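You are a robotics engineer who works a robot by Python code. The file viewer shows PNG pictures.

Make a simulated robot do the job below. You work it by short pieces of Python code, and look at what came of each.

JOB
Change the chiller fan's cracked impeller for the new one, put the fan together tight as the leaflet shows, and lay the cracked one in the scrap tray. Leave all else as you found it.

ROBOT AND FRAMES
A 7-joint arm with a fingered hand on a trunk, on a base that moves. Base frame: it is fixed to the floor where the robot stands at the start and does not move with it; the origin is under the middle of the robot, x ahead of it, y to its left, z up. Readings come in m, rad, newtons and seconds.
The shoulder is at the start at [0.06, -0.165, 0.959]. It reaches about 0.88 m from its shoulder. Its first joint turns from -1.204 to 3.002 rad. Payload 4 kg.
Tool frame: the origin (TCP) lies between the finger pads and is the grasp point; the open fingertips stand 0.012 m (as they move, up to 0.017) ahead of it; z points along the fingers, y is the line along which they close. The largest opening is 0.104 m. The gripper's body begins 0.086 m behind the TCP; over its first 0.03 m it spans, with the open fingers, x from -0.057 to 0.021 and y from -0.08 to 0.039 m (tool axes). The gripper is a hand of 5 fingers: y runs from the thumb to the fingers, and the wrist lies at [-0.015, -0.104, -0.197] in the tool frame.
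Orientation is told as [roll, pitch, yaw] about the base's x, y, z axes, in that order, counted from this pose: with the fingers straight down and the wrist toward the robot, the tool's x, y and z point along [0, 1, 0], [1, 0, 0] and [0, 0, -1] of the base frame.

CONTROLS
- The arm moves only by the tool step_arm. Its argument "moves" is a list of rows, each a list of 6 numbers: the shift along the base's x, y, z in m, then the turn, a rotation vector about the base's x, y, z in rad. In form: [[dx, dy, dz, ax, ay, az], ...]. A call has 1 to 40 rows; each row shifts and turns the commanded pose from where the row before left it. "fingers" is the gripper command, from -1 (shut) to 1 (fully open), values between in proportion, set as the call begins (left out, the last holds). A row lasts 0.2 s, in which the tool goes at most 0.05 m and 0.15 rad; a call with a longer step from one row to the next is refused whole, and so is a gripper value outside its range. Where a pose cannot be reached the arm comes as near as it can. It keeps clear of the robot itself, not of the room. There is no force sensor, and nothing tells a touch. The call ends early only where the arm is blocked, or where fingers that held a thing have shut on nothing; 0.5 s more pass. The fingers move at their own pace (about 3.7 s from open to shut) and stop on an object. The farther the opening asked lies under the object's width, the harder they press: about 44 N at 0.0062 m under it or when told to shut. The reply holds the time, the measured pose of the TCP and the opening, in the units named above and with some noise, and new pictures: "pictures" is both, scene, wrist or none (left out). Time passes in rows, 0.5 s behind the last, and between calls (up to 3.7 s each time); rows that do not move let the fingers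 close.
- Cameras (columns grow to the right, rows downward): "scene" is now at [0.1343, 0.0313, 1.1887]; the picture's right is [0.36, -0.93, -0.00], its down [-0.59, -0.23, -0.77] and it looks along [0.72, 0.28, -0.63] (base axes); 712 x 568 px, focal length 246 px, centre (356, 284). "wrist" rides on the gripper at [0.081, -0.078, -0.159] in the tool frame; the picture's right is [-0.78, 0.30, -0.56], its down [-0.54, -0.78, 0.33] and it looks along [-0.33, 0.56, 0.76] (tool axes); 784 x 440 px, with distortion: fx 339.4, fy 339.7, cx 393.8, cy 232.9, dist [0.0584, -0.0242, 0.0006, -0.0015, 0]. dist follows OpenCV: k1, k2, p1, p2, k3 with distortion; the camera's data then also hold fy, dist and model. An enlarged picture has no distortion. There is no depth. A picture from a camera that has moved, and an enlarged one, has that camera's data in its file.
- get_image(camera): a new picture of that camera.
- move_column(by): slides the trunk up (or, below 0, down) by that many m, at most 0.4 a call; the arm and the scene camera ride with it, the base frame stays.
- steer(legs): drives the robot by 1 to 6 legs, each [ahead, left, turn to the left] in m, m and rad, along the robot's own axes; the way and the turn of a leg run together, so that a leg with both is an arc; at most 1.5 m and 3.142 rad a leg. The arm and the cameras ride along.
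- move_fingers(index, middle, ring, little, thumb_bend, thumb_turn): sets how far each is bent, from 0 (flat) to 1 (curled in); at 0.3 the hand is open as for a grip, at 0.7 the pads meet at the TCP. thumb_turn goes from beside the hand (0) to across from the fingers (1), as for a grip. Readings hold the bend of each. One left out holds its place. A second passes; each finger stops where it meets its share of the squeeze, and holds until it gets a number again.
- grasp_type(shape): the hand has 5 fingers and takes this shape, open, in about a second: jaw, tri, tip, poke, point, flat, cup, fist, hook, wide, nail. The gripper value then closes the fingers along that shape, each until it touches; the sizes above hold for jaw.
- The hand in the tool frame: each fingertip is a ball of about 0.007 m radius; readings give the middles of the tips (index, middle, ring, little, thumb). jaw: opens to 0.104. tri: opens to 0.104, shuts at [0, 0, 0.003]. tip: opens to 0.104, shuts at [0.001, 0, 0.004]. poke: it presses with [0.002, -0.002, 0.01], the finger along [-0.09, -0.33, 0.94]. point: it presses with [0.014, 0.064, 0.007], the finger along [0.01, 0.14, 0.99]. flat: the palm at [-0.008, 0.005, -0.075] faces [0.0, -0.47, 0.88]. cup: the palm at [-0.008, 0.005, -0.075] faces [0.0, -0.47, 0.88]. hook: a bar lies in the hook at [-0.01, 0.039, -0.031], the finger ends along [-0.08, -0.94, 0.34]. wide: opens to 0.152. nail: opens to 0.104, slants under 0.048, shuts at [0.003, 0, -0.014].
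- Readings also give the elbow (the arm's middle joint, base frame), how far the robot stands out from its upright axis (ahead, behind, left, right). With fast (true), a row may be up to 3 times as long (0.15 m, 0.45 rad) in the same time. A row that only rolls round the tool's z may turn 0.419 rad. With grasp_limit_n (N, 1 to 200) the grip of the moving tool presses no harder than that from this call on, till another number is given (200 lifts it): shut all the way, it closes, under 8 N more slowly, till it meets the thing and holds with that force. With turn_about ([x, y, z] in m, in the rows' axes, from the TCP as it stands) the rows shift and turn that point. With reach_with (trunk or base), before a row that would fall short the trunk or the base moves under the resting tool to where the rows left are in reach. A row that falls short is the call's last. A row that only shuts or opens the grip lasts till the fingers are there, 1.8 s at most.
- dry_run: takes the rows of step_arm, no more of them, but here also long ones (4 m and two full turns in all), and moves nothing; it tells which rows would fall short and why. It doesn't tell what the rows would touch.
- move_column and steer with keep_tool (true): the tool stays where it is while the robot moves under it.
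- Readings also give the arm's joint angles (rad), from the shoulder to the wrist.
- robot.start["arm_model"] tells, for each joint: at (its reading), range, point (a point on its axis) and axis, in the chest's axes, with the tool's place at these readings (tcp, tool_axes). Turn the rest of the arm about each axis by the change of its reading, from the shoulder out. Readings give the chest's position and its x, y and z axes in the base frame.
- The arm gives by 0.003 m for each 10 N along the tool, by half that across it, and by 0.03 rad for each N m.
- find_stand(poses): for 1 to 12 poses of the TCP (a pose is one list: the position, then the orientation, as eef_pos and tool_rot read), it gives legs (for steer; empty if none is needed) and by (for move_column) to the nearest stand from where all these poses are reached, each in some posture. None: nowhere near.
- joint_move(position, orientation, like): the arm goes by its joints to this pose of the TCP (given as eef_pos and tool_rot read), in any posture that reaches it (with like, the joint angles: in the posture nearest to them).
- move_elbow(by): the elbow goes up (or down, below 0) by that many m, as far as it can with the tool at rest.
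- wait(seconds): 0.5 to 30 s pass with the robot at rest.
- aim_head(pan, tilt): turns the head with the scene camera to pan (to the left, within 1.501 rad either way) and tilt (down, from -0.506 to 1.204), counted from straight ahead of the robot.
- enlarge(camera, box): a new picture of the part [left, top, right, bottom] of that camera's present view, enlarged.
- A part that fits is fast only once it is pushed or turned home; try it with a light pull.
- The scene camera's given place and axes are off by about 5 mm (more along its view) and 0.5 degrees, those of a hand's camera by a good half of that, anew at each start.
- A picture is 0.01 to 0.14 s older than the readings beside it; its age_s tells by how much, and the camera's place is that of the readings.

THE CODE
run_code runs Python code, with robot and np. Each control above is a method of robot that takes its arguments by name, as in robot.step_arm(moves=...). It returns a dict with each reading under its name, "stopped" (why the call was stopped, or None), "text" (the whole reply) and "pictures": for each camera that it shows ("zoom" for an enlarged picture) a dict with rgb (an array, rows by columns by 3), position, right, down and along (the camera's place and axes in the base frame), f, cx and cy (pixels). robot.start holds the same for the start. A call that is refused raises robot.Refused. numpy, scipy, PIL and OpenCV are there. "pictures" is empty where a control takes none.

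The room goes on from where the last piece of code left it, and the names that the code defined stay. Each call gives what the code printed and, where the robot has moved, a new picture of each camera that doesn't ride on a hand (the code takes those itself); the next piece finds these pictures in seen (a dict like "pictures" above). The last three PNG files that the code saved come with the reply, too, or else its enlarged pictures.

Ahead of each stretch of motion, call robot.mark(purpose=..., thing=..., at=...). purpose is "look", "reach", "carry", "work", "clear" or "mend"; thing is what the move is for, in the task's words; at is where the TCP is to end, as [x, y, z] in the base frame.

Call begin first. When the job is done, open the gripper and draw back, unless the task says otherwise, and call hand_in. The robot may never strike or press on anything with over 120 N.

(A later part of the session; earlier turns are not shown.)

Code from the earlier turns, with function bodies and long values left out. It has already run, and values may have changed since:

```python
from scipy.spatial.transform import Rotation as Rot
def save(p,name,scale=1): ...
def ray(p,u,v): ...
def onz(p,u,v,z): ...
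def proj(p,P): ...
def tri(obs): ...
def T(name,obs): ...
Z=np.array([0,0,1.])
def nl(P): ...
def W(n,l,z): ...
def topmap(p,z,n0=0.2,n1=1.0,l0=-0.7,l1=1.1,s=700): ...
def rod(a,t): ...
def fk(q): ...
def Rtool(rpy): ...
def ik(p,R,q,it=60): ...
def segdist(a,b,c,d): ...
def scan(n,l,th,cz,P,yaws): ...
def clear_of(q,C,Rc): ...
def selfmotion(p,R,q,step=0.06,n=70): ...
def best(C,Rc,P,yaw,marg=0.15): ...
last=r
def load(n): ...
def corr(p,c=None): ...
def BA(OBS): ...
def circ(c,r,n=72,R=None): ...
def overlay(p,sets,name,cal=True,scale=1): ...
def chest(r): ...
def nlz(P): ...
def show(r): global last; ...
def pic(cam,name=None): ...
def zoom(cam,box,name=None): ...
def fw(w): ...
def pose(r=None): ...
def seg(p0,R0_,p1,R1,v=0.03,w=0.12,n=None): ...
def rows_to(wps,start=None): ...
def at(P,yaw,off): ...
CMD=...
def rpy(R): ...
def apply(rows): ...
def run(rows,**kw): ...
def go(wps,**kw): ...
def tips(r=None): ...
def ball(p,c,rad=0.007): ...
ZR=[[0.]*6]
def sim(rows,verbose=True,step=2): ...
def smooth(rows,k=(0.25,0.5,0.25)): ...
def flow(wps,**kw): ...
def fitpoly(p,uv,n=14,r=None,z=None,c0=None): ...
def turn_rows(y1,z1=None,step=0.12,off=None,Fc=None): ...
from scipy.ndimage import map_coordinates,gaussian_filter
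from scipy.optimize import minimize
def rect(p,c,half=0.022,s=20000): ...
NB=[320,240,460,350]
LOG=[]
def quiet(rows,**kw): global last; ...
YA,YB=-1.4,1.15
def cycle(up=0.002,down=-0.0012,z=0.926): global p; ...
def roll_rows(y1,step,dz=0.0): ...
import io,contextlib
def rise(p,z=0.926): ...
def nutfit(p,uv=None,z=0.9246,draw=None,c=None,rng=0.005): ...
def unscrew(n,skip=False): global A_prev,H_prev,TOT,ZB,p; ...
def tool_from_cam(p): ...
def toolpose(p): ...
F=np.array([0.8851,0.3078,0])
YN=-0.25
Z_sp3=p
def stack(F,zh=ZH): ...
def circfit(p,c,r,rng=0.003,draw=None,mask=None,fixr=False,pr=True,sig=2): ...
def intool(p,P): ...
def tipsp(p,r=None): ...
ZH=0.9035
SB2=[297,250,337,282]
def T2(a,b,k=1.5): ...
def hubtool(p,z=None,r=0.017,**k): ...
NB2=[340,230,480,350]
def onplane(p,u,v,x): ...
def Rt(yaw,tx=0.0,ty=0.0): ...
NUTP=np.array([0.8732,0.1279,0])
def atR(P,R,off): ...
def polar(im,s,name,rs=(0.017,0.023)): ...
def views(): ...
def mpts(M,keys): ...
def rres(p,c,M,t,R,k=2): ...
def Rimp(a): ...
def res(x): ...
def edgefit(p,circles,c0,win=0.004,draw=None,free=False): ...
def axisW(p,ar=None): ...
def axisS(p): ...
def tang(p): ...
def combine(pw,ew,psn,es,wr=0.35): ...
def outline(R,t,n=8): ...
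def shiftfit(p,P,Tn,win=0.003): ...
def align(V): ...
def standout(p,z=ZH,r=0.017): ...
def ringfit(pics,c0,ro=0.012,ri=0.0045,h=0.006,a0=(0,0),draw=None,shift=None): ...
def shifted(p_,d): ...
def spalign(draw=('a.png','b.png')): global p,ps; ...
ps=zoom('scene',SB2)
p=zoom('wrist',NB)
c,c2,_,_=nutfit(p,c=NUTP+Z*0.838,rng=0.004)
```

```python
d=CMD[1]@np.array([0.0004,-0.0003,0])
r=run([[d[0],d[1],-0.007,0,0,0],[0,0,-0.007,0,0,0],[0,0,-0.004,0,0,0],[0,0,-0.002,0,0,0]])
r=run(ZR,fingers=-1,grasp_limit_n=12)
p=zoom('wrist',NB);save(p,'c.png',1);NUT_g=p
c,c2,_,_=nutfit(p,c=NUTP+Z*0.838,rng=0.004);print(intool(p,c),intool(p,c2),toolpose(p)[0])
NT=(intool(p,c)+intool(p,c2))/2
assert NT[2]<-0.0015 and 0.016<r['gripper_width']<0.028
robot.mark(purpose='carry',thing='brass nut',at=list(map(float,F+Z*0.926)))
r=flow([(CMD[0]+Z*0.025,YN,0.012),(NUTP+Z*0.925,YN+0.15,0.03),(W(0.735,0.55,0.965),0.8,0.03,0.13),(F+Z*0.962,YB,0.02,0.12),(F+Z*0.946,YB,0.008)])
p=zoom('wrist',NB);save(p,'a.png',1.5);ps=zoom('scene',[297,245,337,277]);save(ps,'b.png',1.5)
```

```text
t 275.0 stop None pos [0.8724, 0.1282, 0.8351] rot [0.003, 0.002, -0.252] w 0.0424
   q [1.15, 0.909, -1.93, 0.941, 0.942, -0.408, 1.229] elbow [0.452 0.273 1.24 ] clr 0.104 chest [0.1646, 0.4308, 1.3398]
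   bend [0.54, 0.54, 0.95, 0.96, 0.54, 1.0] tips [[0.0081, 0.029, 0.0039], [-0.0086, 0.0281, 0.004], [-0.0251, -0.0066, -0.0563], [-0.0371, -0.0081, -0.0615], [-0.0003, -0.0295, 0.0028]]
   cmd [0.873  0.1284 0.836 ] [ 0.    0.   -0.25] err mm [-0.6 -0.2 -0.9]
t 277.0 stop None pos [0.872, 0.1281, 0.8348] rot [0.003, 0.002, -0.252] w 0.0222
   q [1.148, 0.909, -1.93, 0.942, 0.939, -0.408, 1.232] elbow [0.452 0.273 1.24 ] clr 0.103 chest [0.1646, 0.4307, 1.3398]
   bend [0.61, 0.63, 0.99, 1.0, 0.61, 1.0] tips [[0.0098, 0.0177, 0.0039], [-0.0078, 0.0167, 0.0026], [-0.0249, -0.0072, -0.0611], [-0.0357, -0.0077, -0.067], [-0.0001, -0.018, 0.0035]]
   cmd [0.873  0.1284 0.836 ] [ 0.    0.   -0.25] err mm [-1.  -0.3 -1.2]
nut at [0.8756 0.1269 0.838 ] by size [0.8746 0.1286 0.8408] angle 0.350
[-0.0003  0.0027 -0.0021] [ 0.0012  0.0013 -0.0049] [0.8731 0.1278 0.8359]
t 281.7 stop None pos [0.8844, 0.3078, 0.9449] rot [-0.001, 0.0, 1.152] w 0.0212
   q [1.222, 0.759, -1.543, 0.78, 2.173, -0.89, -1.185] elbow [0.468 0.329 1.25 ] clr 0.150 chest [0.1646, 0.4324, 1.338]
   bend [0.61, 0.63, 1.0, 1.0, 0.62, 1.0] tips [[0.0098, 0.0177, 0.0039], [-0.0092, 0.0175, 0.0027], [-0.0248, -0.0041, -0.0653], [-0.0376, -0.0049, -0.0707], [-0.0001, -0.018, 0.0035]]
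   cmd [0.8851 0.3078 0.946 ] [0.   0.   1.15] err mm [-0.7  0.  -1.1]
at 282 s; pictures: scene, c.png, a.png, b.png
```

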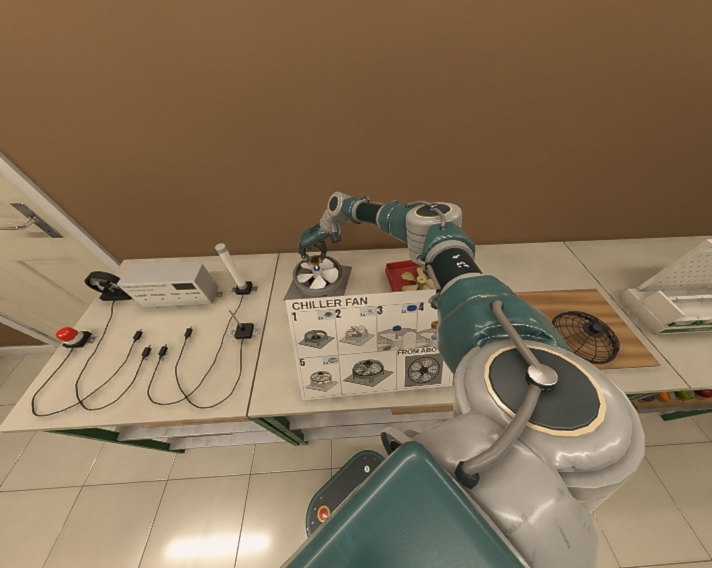

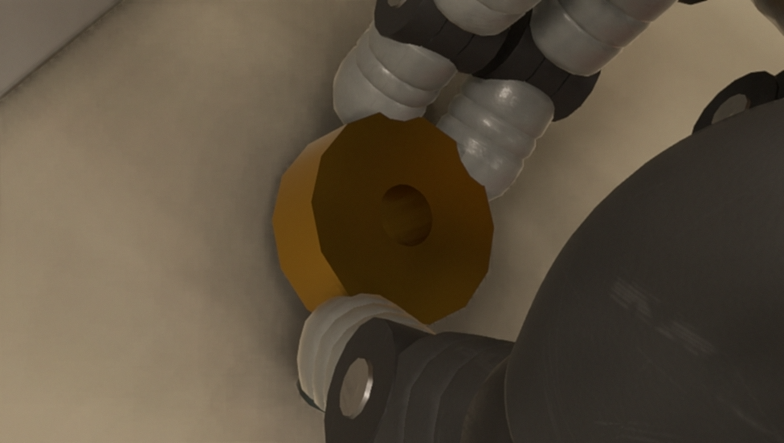

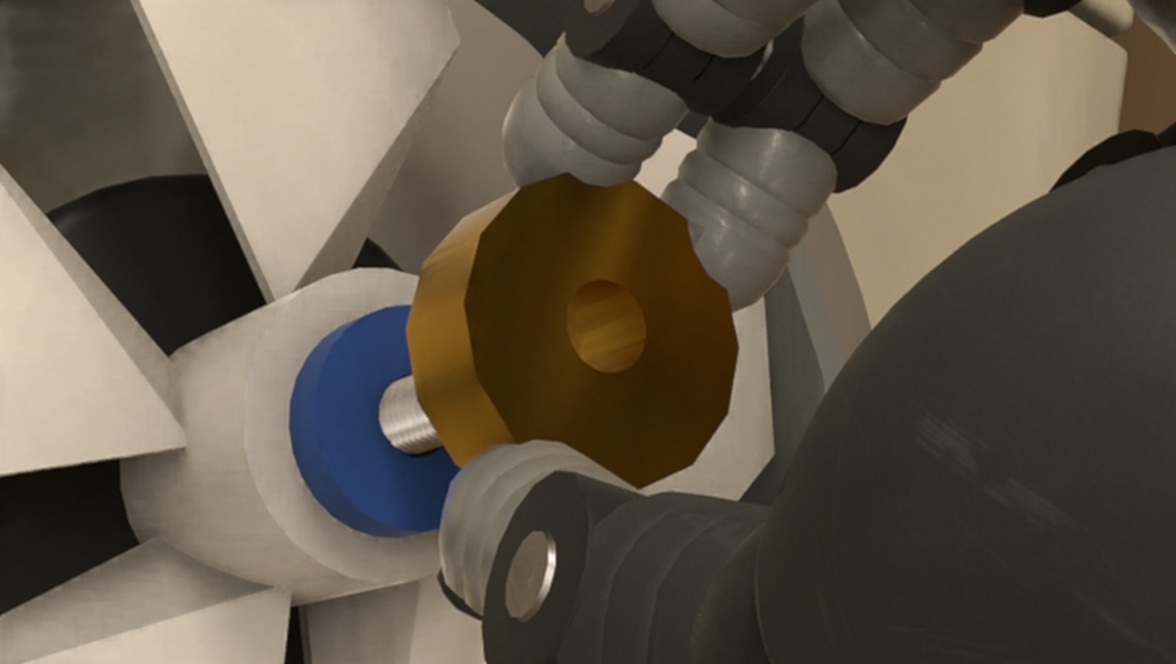

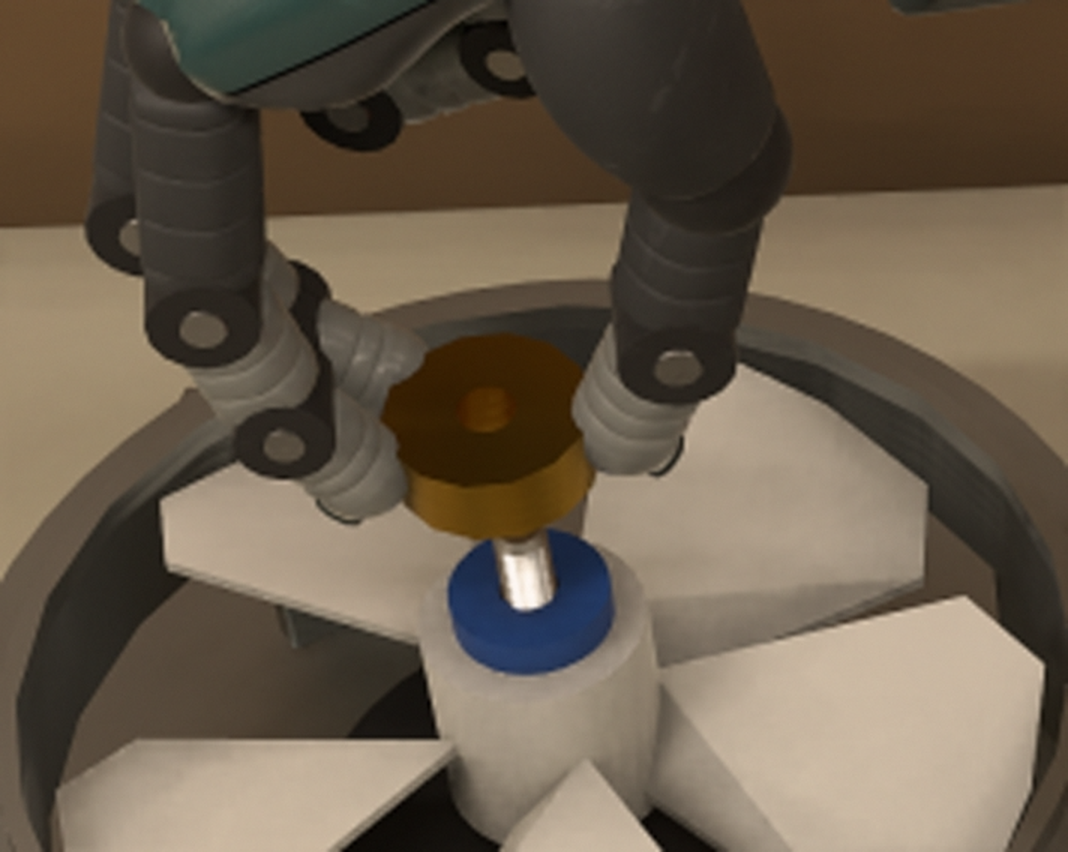

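```python
import inspect
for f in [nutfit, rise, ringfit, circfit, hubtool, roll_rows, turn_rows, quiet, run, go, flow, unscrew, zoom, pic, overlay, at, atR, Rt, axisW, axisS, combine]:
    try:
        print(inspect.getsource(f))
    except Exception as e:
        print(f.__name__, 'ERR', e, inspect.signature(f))
p=zoom('wrist',NB,'a1')
ps=zoom('scene',[297,245,337,277],'a2')
print(CMD)
```

```text
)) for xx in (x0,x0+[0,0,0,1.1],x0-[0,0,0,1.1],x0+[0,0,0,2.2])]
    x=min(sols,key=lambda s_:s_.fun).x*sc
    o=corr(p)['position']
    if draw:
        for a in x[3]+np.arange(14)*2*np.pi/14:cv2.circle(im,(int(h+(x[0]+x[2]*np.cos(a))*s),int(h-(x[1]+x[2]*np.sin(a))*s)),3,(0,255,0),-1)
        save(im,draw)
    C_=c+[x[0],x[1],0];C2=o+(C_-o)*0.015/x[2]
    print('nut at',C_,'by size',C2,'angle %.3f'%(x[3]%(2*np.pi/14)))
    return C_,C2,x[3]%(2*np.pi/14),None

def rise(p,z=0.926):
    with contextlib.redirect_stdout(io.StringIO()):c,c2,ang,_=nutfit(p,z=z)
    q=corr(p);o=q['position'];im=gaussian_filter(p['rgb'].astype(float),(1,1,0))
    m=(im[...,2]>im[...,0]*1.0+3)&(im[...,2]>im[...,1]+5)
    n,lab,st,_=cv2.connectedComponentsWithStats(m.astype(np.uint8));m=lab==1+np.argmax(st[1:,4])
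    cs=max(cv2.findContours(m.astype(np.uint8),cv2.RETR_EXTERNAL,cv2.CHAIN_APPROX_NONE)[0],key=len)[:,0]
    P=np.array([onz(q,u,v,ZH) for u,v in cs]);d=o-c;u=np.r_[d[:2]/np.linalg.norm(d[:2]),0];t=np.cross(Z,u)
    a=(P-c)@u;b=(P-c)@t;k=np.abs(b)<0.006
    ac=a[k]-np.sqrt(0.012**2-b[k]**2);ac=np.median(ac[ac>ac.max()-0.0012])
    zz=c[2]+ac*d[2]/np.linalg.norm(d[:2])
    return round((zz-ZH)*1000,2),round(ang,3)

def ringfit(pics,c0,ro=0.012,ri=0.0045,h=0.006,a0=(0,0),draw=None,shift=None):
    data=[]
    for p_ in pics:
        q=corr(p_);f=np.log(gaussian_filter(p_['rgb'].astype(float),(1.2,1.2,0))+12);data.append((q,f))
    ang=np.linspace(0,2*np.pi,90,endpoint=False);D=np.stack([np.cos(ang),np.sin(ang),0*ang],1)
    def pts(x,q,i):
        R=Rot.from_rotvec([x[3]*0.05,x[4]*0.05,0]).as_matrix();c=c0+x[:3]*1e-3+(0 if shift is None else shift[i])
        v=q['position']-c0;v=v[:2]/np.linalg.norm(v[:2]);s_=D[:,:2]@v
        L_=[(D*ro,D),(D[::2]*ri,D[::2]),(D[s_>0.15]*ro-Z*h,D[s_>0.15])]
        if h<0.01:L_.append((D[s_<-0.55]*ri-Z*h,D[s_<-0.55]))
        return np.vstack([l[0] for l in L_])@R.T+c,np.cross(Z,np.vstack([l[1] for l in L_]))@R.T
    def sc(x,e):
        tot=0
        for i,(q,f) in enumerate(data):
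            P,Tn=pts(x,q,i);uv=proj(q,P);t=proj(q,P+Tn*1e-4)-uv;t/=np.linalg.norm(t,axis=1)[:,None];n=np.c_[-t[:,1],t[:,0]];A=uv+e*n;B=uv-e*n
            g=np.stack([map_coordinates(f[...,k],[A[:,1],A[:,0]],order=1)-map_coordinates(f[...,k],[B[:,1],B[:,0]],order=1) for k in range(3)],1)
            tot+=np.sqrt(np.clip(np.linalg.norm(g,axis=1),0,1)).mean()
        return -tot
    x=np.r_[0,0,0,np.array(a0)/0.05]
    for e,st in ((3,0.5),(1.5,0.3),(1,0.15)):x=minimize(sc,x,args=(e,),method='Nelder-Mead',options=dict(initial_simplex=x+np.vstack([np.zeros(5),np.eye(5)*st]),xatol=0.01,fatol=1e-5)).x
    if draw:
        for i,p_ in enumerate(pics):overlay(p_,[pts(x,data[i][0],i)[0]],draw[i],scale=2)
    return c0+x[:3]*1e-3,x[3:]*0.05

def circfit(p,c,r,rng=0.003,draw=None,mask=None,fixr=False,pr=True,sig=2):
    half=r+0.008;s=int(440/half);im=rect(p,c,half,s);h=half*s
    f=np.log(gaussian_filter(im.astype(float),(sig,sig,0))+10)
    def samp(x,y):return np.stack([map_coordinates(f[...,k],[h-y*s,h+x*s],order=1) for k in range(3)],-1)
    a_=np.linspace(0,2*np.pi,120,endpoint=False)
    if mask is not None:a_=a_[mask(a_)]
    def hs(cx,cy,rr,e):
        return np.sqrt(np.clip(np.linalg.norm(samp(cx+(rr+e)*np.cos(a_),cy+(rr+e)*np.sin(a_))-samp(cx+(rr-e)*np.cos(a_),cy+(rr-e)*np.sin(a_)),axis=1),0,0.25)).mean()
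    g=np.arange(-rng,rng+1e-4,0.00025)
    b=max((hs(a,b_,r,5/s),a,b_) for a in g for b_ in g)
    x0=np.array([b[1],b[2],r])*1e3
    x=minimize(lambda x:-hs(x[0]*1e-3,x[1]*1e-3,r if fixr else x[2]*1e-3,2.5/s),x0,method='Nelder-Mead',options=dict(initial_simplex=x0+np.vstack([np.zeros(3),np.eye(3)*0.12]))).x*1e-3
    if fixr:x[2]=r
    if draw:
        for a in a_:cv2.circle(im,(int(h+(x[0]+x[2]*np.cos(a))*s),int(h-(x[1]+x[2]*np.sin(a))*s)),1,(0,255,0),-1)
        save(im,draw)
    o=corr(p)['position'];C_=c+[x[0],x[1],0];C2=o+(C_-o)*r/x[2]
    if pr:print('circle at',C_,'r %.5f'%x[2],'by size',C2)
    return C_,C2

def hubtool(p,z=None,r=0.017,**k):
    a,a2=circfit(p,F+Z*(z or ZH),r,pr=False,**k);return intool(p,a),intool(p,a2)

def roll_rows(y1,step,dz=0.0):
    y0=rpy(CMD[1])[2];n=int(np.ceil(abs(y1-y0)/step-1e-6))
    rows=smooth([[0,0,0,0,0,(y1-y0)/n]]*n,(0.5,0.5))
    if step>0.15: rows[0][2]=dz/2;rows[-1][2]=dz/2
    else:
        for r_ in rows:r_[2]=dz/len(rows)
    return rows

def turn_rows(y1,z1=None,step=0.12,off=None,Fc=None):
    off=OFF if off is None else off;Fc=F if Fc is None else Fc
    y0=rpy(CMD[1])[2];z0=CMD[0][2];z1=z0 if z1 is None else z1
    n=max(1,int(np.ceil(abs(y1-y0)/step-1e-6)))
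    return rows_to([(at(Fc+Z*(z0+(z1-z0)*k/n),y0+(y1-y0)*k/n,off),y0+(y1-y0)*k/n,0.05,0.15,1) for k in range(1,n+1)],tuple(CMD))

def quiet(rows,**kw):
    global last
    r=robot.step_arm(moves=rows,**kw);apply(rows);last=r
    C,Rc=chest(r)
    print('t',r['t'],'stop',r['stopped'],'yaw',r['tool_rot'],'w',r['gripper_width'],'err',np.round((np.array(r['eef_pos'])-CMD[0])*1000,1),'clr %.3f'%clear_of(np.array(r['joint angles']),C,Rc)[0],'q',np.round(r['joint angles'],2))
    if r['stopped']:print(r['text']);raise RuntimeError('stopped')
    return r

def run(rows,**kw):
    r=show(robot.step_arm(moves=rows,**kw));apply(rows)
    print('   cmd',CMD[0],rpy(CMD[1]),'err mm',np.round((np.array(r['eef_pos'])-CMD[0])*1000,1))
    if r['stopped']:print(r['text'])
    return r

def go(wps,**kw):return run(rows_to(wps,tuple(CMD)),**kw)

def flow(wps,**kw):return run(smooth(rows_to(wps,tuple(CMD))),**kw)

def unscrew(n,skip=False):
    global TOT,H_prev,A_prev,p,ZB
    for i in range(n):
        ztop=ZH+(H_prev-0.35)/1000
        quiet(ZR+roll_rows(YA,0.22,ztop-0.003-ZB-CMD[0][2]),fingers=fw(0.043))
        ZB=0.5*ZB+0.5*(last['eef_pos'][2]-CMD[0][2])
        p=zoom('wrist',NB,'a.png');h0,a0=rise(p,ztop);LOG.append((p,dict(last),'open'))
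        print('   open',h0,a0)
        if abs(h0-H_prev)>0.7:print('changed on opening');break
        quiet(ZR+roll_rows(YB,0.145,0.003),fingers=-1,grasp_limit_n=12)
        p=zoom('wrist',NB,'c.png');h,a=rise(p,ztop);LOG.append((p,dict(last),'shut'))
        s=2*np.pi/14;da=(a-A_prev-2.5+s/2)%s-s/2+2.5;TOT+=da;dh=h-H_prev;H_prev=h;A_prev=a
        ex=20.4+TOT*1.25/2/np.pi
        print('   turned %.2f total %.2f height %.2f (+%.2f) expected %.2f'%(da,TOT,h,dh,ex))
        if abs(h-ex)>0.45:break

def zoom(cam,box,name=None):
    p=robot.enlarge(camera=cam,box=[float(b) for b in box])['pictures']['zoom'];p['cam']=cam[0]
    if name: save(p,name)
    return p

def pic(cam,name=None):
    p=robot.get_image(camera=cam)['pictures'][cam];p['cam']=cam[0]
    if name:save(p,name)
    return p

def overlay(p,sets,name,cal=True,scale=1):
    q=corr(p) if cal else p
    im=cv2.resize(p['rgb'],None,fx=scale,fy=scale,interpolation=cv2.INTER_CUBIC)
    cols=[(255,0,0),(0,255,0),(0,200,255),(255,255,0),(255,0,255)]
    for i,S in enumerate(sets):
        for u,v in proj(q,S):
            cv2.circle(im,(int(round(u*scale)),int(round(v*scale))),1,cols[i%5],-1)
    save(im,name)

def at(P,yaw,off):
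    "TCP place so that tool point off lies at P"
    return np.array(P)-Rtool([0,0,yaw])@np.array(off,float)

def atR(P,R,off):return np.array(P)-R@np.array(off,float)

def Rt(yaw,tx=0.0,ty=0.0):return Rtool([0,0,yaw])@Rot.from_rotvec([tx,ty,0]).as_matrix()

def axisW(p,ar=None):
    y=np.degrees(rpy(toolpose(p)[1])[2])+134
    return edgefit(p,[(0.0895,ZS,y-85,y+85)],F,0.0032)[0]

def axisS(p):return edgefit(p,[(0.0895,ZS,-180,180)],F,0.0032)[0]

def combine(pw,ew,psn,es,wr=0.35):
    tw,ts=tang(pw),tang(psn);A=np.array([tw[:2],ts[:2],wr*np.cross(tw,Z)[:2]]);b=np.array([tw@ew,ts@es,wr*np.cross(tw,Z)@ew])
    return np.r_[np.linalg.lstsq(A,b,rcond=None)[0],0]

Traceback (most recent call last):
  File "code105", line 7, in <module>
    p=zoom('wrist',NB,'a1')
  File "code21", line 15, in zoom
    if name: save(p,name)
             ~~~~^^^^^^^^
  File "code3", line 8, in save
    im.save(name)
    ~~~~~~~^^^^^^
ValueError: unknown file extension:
at 282 s; pictures: 397_zoom.png
```

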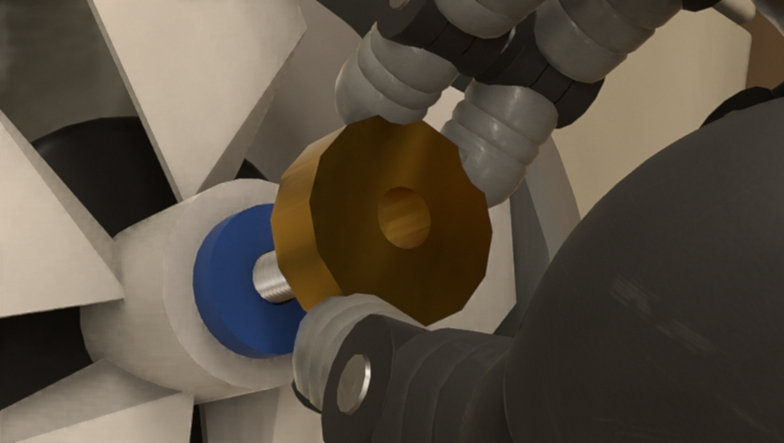

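```python
p=zoom('wrist',NB,'a1.png')
ps=zoom('scene',[297,245,337,277],'a2.png')
print(CMD, last['eef_pos'], last['tool_rot'])
c,c2,ang,_=nutfit(p,z=0.9485,rng=0.004,draw='a3.png')
print(intool(p,c),intool(p,c2))
```

```text
[array([0.8851, 0.3078, 0.946 ]), array([[-0.9128,  0.4085,  0.    ],
       [ 0.4085,  0.9128,  0.    ],
       [-0.    , -0.    , -1.    ]])] [0.8844, 0.3078, 0.9449] [-0.001, 0.0, 1.152]
nut at [0.8847 0.3083 0.9485] by size [0.8839 0.308  0.9498] angle 0.385
[ 0.0007  0.0015 -0.0036] [ 0.0013  0.0008 -0.0049]
at 282 s; pictures: a1.png, a2.png, a3.png
```

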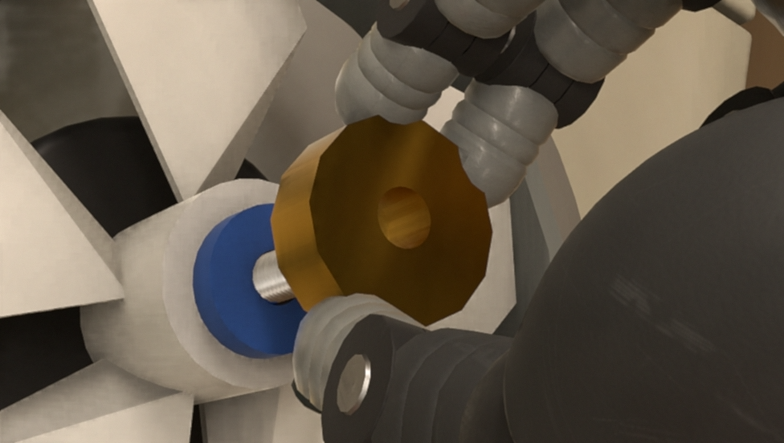

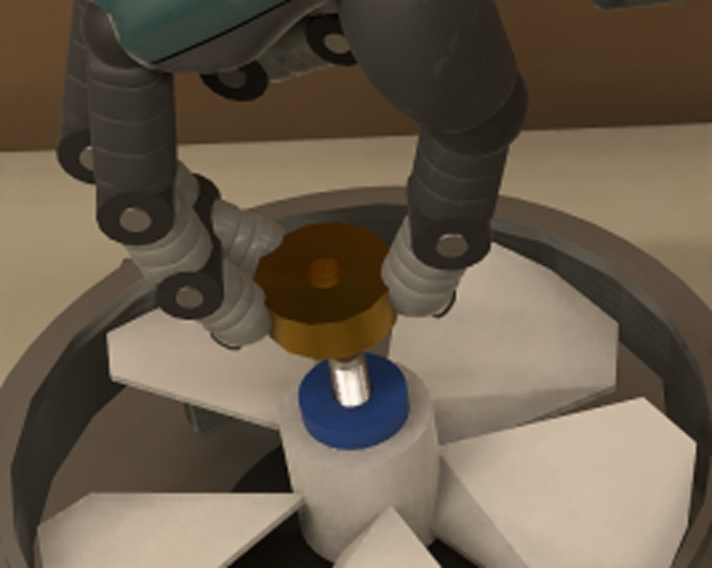

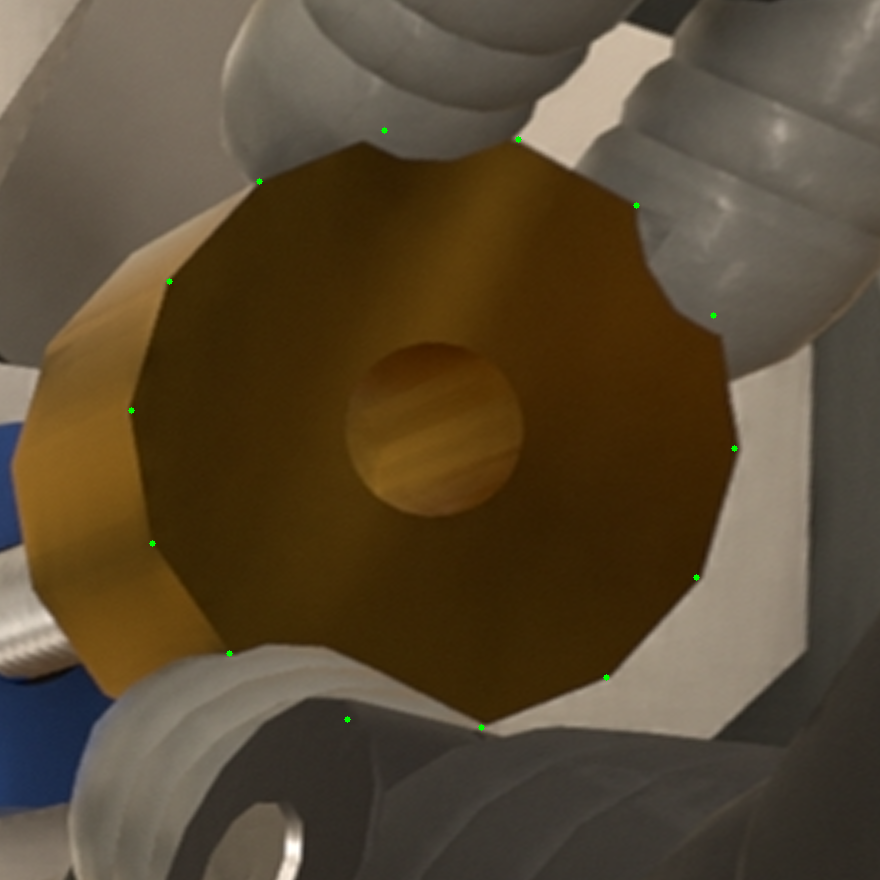

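```python
cs,as_=ringfit([p,ps],F+Z*0.9095,ro=0.012,ri=0.0045,h=0.006)
print('spacer',cs,as_)
for h in (0.012,0.013,0.014):
    cn,an=ringfit([p,ps],np.array([0.8845,0.3082,0.949]),ro=0.0148,ri=0.0043,h=h,draw=['a1.png','a2.png'] if h==0.014 else None)
    print(h,'nut',cn,an,'d',(cn-cs)*1000)
print(circfit(p,F+Z*0.9095,0.012,mask=lambda a:np.cos(a)<0.2))
print(circfit(ps,F+Z*0.9095,0.012))
print(circfit(ps,F+Z*0.949,0.0148))
print(ringfit([p],np.array([0.8845,0.3082,0.949]),ro=0.0148,ri=0.0043,h=0.014))
```

```text
spacer [0.8876 0.3073 0.9063] [ 0.0254 -0.0095]
0.012 nut [0.8864 0.309  0.9459] [-0.0167 -0.0329] d [-1.1689  1.6789 39.6258]
0.013 nut [0.8866 0.3091 0.9457] [-0.0066 -0.042 ] d [-0.966   1.7503 39.4294]
0.014 nut [0.8866 0.3091 0.9456] [-0.0071 -0.0397] d [-0.9537  1.7643 39.3579]
circle at [0.883  0.3057 0.9095] r 0.01177 by size [0.8851 0.3064 0.9057]
(array([0.883 , 0.3057, 0.9095]), array([0.8851, 0.3064, 0.9057]))
circle at [0.8846 0.308  0.9095] r 0.01195 by size [0.8872 0.3076 0.9068]
(array([0.8846, 0.308 , 0.9095]), array([0.8872, 0.3076, 0.9068]))
circle at [0.8829 0.3095 0.949 ] r 0.01471 by size [0.8867 0.3088 0.9451]
(array([0.8829, 0.3095, 0.949 ]), array([0.8867, 0.3088, 0.9451]))
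(array([0.8854, 0.3086, 0.9475]), array([-0.0324, -0.0272]))
at 282 s; pictures: a1.png, a2.png
```

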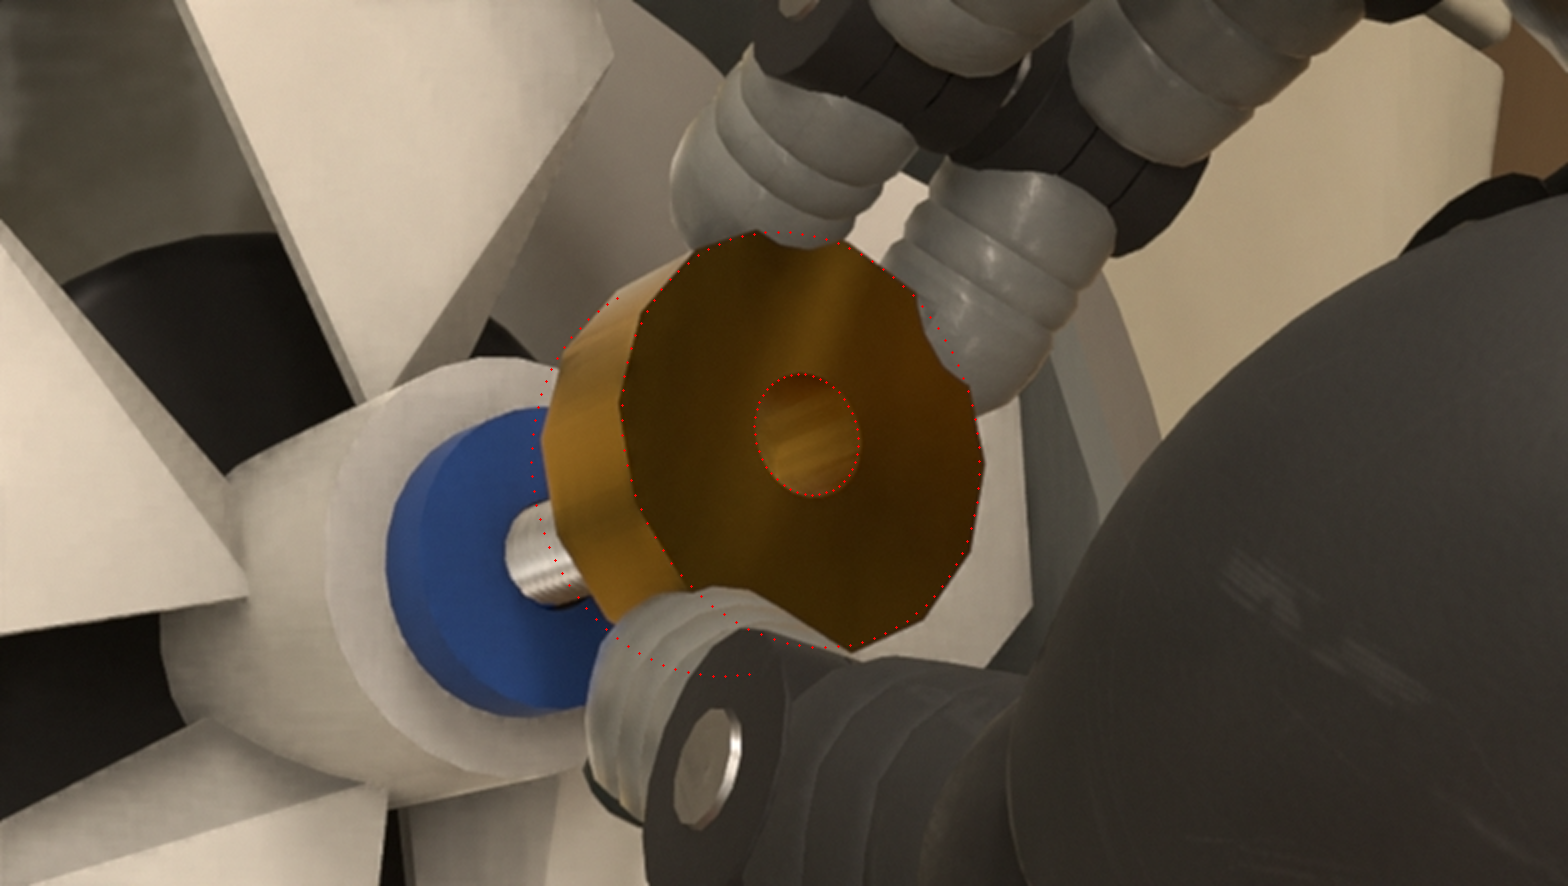

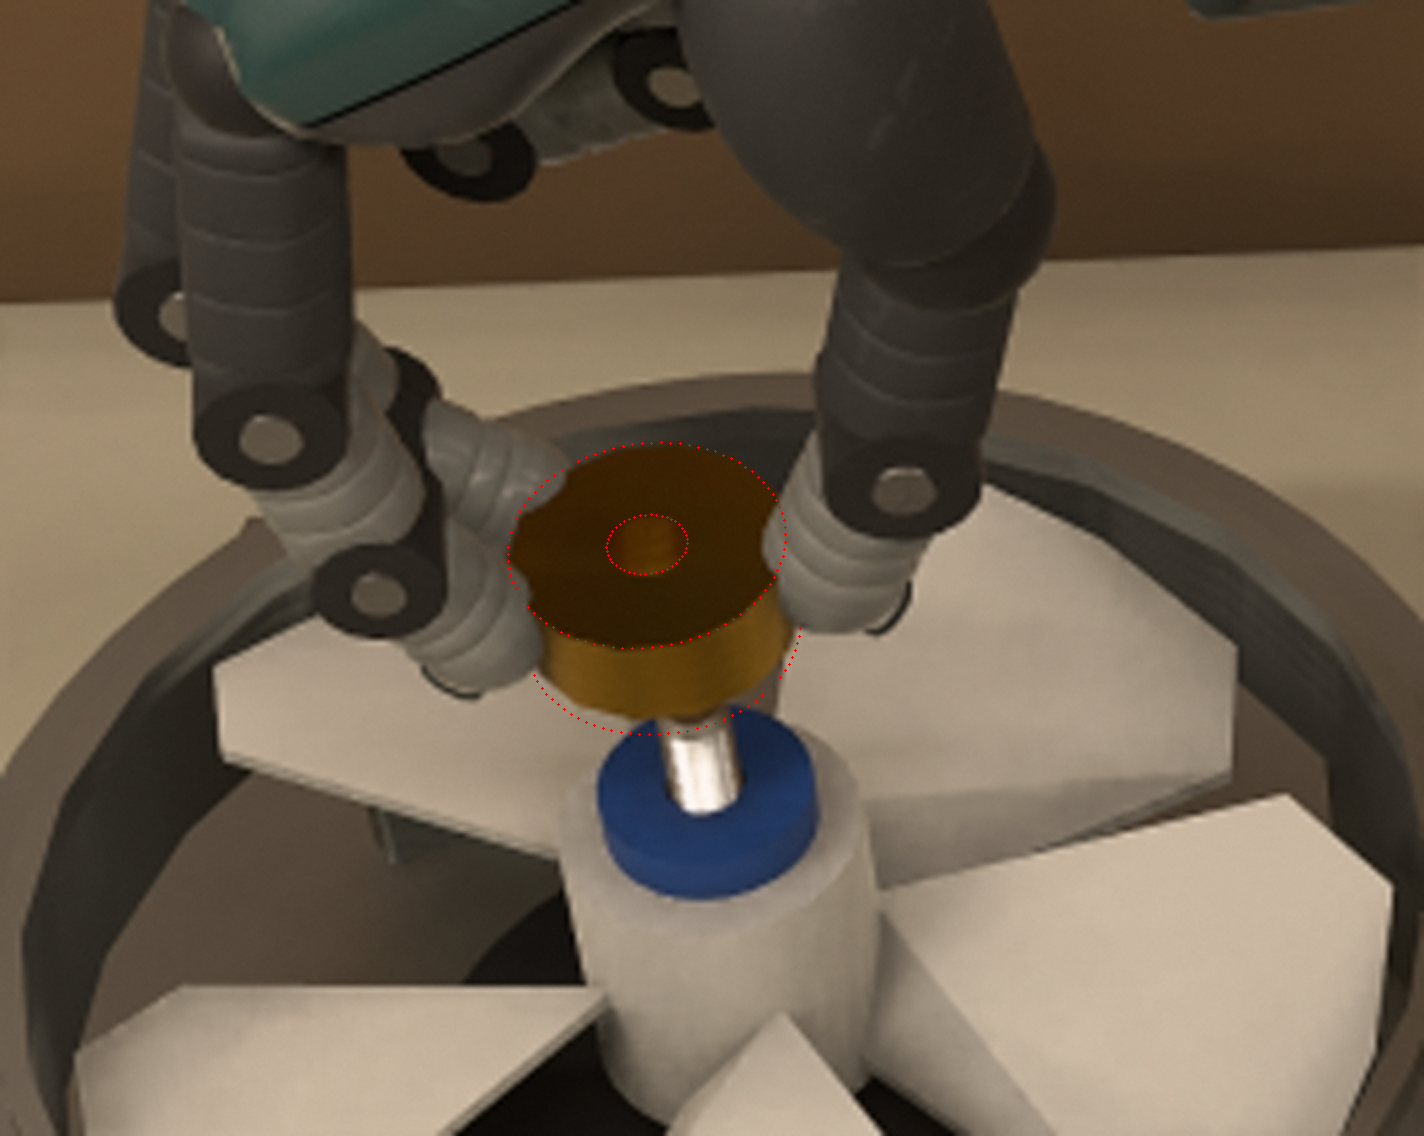

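```python
def polyfit3(p_,c0,ang0,h0=0.012,draw=None,fixz=False,fixt=False):
    q=corr(p_);f=np.log(gaussian_filter(p_['rgb'].astype(float),(1.0,1.0,0))+12)
    t=np.linspace(0.08,0.92,10);v=q['position']-c0;v=v[:2]/np.linalg.norm(v[:2])
    a_=np.linspace(0,2*np.pi,40,endpoint=False);D=np.stack([np.cos(a_),np.sin(a_),0*a_],1)
    d=(c0-q['position']);d/=-d[2]
    def pts(x):
        R=Rot.from_rotvec([0,0,0] if fixt else [x[3]*0.03,x[4]*0.03,0]).as_matrix();c=c0+np.r_[x[:2]*1e-3,0]+d*(0 if fixz else x[2]*4e-3)
        aa=ang0+x[5]*0.1+np.arange(14)*2*np.pi/14;ab=aa+2*np.pi/14
        A=np.c_[np.cos(aa),np.sin(aa),0*aa]*0.015;B=np.c_[np.cos(ab),np.sin(ab),0*aa]*0.015
        P=(A[:,None]*(1-t)[None,:,None]+B[:,None]*t[None,:,None]).reshape(-1,3);T=np.repeat(B-A,len(t),0)
        k=np.repeat((np.c_[np.cos(aa-x[5]*0.1+np.pi/14),np.sin(aa-x[5]*0.1+np.pi/14)]@v)>0.2,len(t))
        PP=np.vstack([P,D*0.0043,P[k]-Z*(h0+x[6]*1e-3)]);TT=np.vstack([T,np.cross(Z,D),T[k]])
        return PP@R.T+c,TT@R.T,c
    def sc(x,e):
        P,Tn,_=pts(x);uv=proj(q,P);t_=proj(q,P+Tn*1e-3)-uv;t_/=np.linalg.norm(t_,axis=1)[:,None];n=np.c_[-t_[:,1],t_[:,0]];A=uv+e*n;B=uv-e*n
        g=np.stack([map_coordinates(f[...,k],[A[:,1],A[:,0]],order=1)-map_coordinates(f[...,k],[B[:,1],B[:,0]],order=1) for k in range(3)],1)
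        return -np.sqrt(np.clip(np.linalg.norm(g,axis=1),0,1.5)).mean()
    x=np.zeros(7)
    for e,st in ((3,0.4),(1.5,0.25),(1,0.15),(1,0.1)):x=minimize(sc,x,args=(e,),method='Nelder-Mead',options=dict(initial_simplex=x+np.vstack([np.zeros(7),np.eye(7)*st]),xatol=0.005,fatol=1e-6,maxiter=3000)).x
    P,_,c=pts(x)
    if draw:overlay(p_,[P],draw,scale=2)
    return c,(x[3:5]*0.03 if not fixt else np.zeros(2)),(ang0+x[5]*0.1)%(2*np.pi/14),h0+x[6]*1e-3
r_=polyfit3(p,np.array([0.8847,0.3083,0.9485]),0.385,draw='a1.png');print(r_,intool(p,r_[0]))
print(len(LOG))
for pp,ll,kind in LOG[-6:]:
    with contextlib.redirect_stdout(io.StringIO()):c,c2,ang,_=nutfit(pp,z=0.929)
    r2=polyfit3(pp,c,ang);print(kind,ll['eef_pos'],ll['tool_rot'][2],r2,intool(pp,r2[0]))
save([l for l in LOG if l[2]=='shut'][-1][0],'a2.png')
```

```text
(array([0.8846, 0.3083, 0.9487]), array([-0.0122, -0.0173]), np.float64(0.35824505213184243), np.float64(0.011306897738026981)) [ 0.0008  0.0014 -0.0038]
20
open [0.885, 0.3073, 0.9275] -1.391 (array([0.8853, 0.3072, 0.9286]), array([-0.0045, -0.0025]), np.float64(0.4215324340581603), np.float64(0.01155543537848146)) [-0.0005 -0.0002 -0.001 ]
shut [0.8844, 0.3086, 0.9283] 1.15 (array([0.8842, 0.3074, 0.9289]), array([ 0.0014, -0.0042]), np.float64(0.20857729451282928), np.float64(0.01162675637600785)) [-0.0009  0.0001  0.0003]
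open [0.8848, 0.309, 0.9266] -1.395 (array([0.884 , 0.3066, 0.9283]), array([-0.0028,  0.0003]), np.float64(0.2207722338226167), np.float64(0.01152781677623531)) [-0.0001  0.0002 -0.0018]
shut [0.8857, 0.3081, 0.9281] 1.158 (array([0.8857, 0.3083, 0.9279]), array([-0.0035, -0.0063]), np.float64(0.021047864664670474), np.float64(0.011679215790071609)) [ 0.0002  0.0005 -0.001 ]
open [0.8835, 0.3076, 0.9283] -1.399 (array([0.8852, 0.3076, 0.9304]), array([-0.0048,  0.0015]), np.float64(0.025442918987444184), np.float64(0.011537456055775077)) [-0.0003  0.0004 -0.0011]
shut [0.8855, 0.3079, 0.9323] 1.156 (array([0.8867, 0.307 , 0.9319]), array([-0.009 , -0.0077]), np.float64(0.3346505489183986), np.float64(0.011577306704151958)) [-0.0008  0.0003 -0.0009]
at 282 s; pictures: a1.png, a2.png
```

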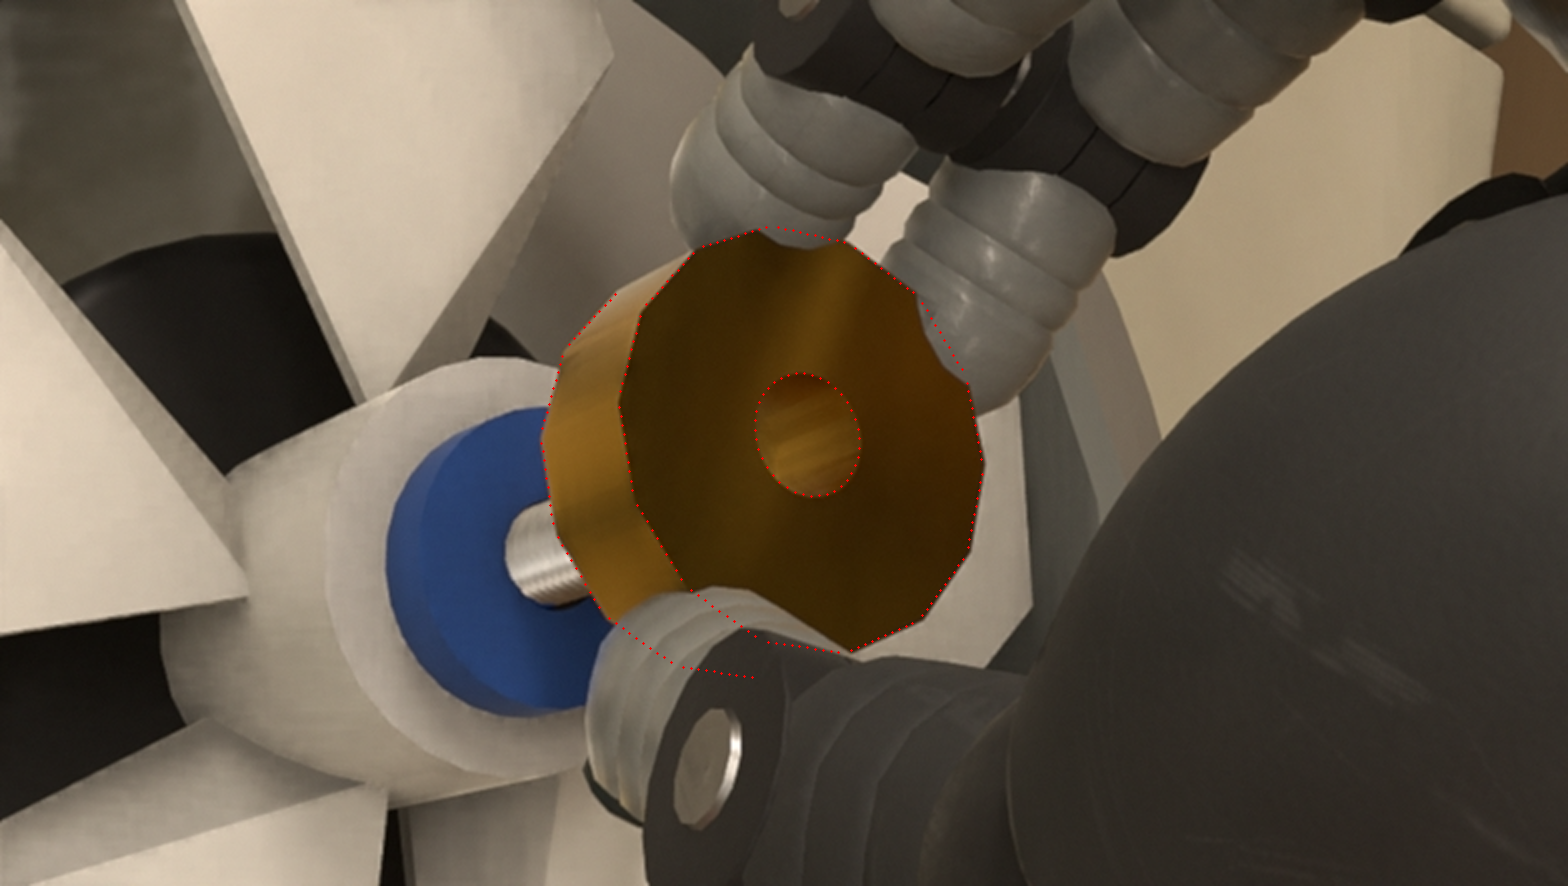

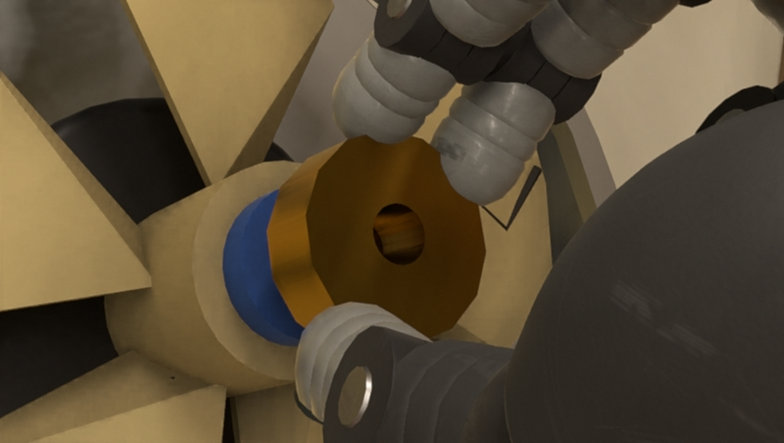

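```python
def avgzoom(cam,box,n=8):
    ps_=[zoom(cam,box) for _ in range(n)];q=dict(ps_[-1])
    for k in ('position','right','down','along'):q[k]=np.mean([np.array(p_[k],float) for p_ in ps_],0)
    q['rgb']=np.mean([p_['rgb'].astype(float) for p_ in ps_],0).round().astype(np.uint8)
    print('pose sd mm',np.round(np.std([p_['position'] for p_ in ps_],0)*1000,2))
    return q
p=avgzoom('wrist',NB);ps=avgzoom('scene',[297,245,337,277])
print(toolpose(p)[0],rpy(toolpose(p)[1]))
r_=polyfit3(p,toolpose(p)[0]+toolpose(p)[1]@np.array([0.0008,0.0014,-0.0038]),0.36);print(r_,intool(p,r_[0]))
mk=lambda a:np.cos(a-np.radians(198))>-0.25
hb=circfit(p,F+Z*ZH,0.017,rng=0.004,mask=mk,draw='a1.png')
sp=circfit(p,F+Z*(ZH+0.006),0.012,rng=0.004,mask=mk)
hs_=circfit(ps,F+Z*ZH,0.017,rng=0.004,draw='a2.png')
ns_=circfit(ps,F+Z*r_[0][2],0.01475,rng=0.004,draw='a3.png')
for pp,ll,kind in LOG[-9:]:
    if kind!='shut':continue
    with contextlib.redirect_stdout(io.StringIO()):c,c2,ang,_=nutfit(pp,z=0.929)
    r2=polyfit3(pp,c,ang);h_=rise(pp,0.929)[0]
    a,a2=circfit(pp,r2[0]-Z*h_/1000,0.017,mask=mk,pr=False);print(h_,(a-r2[0])*1000,(a2-r2[0])*1000)
```

```text
pose sd mm [0. 0. 0.]
pose sd mm [0. 0. 0.]
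[0.8848 0.3067 0.9449] [ 0.0002 -0.0033  1.1518]
(array([0.8846, 0.3083, 0.9487]), array([-0.0127, -0.0172]), np.float64(0.35829193829791006), np.float64(0.011297662630268409)) [ 0.0008  0.0014 -0.0038]
circle at [0.8856 0.3071 0.9035] r 0.01708 by size [0.8851 0.3069 0.9045]
circle at [0.8829 0.3057 0.9095] r 0.01174 by size [0.8853 0.3065 0.9051]
circle at [0.8843 0.3085 0.9035] r 0.01698 by size [0.8851 0.3083 0.9027]
circle at [0.8832 0.3094 0.9487] r 0.01472 by size [0.8842 0.3092 0.9476]
24.21 [ -0.2371   0.0863 -24.21  ] [ -0.7789  -0.1107 -23.2697]
24.84 [ -0.3385   0.1021 -24.84  ] [ -0.4377   0.067  -24.6681]
25.37 [ -0.1425   0.0571 -25.37  ] [ -0.8396  -0.1889 -24.1397]
25.43 [ -0.4311   0.0671 -25.43  ] [ -0.8383  -0.0872 -24.716 ]
29.92 [ -0.7854   0.3499 -29.92  ] [ -0.4949   0.4555 -30.4413]
at 282 s; pictures: a1.png, a2.png, a3.png
```

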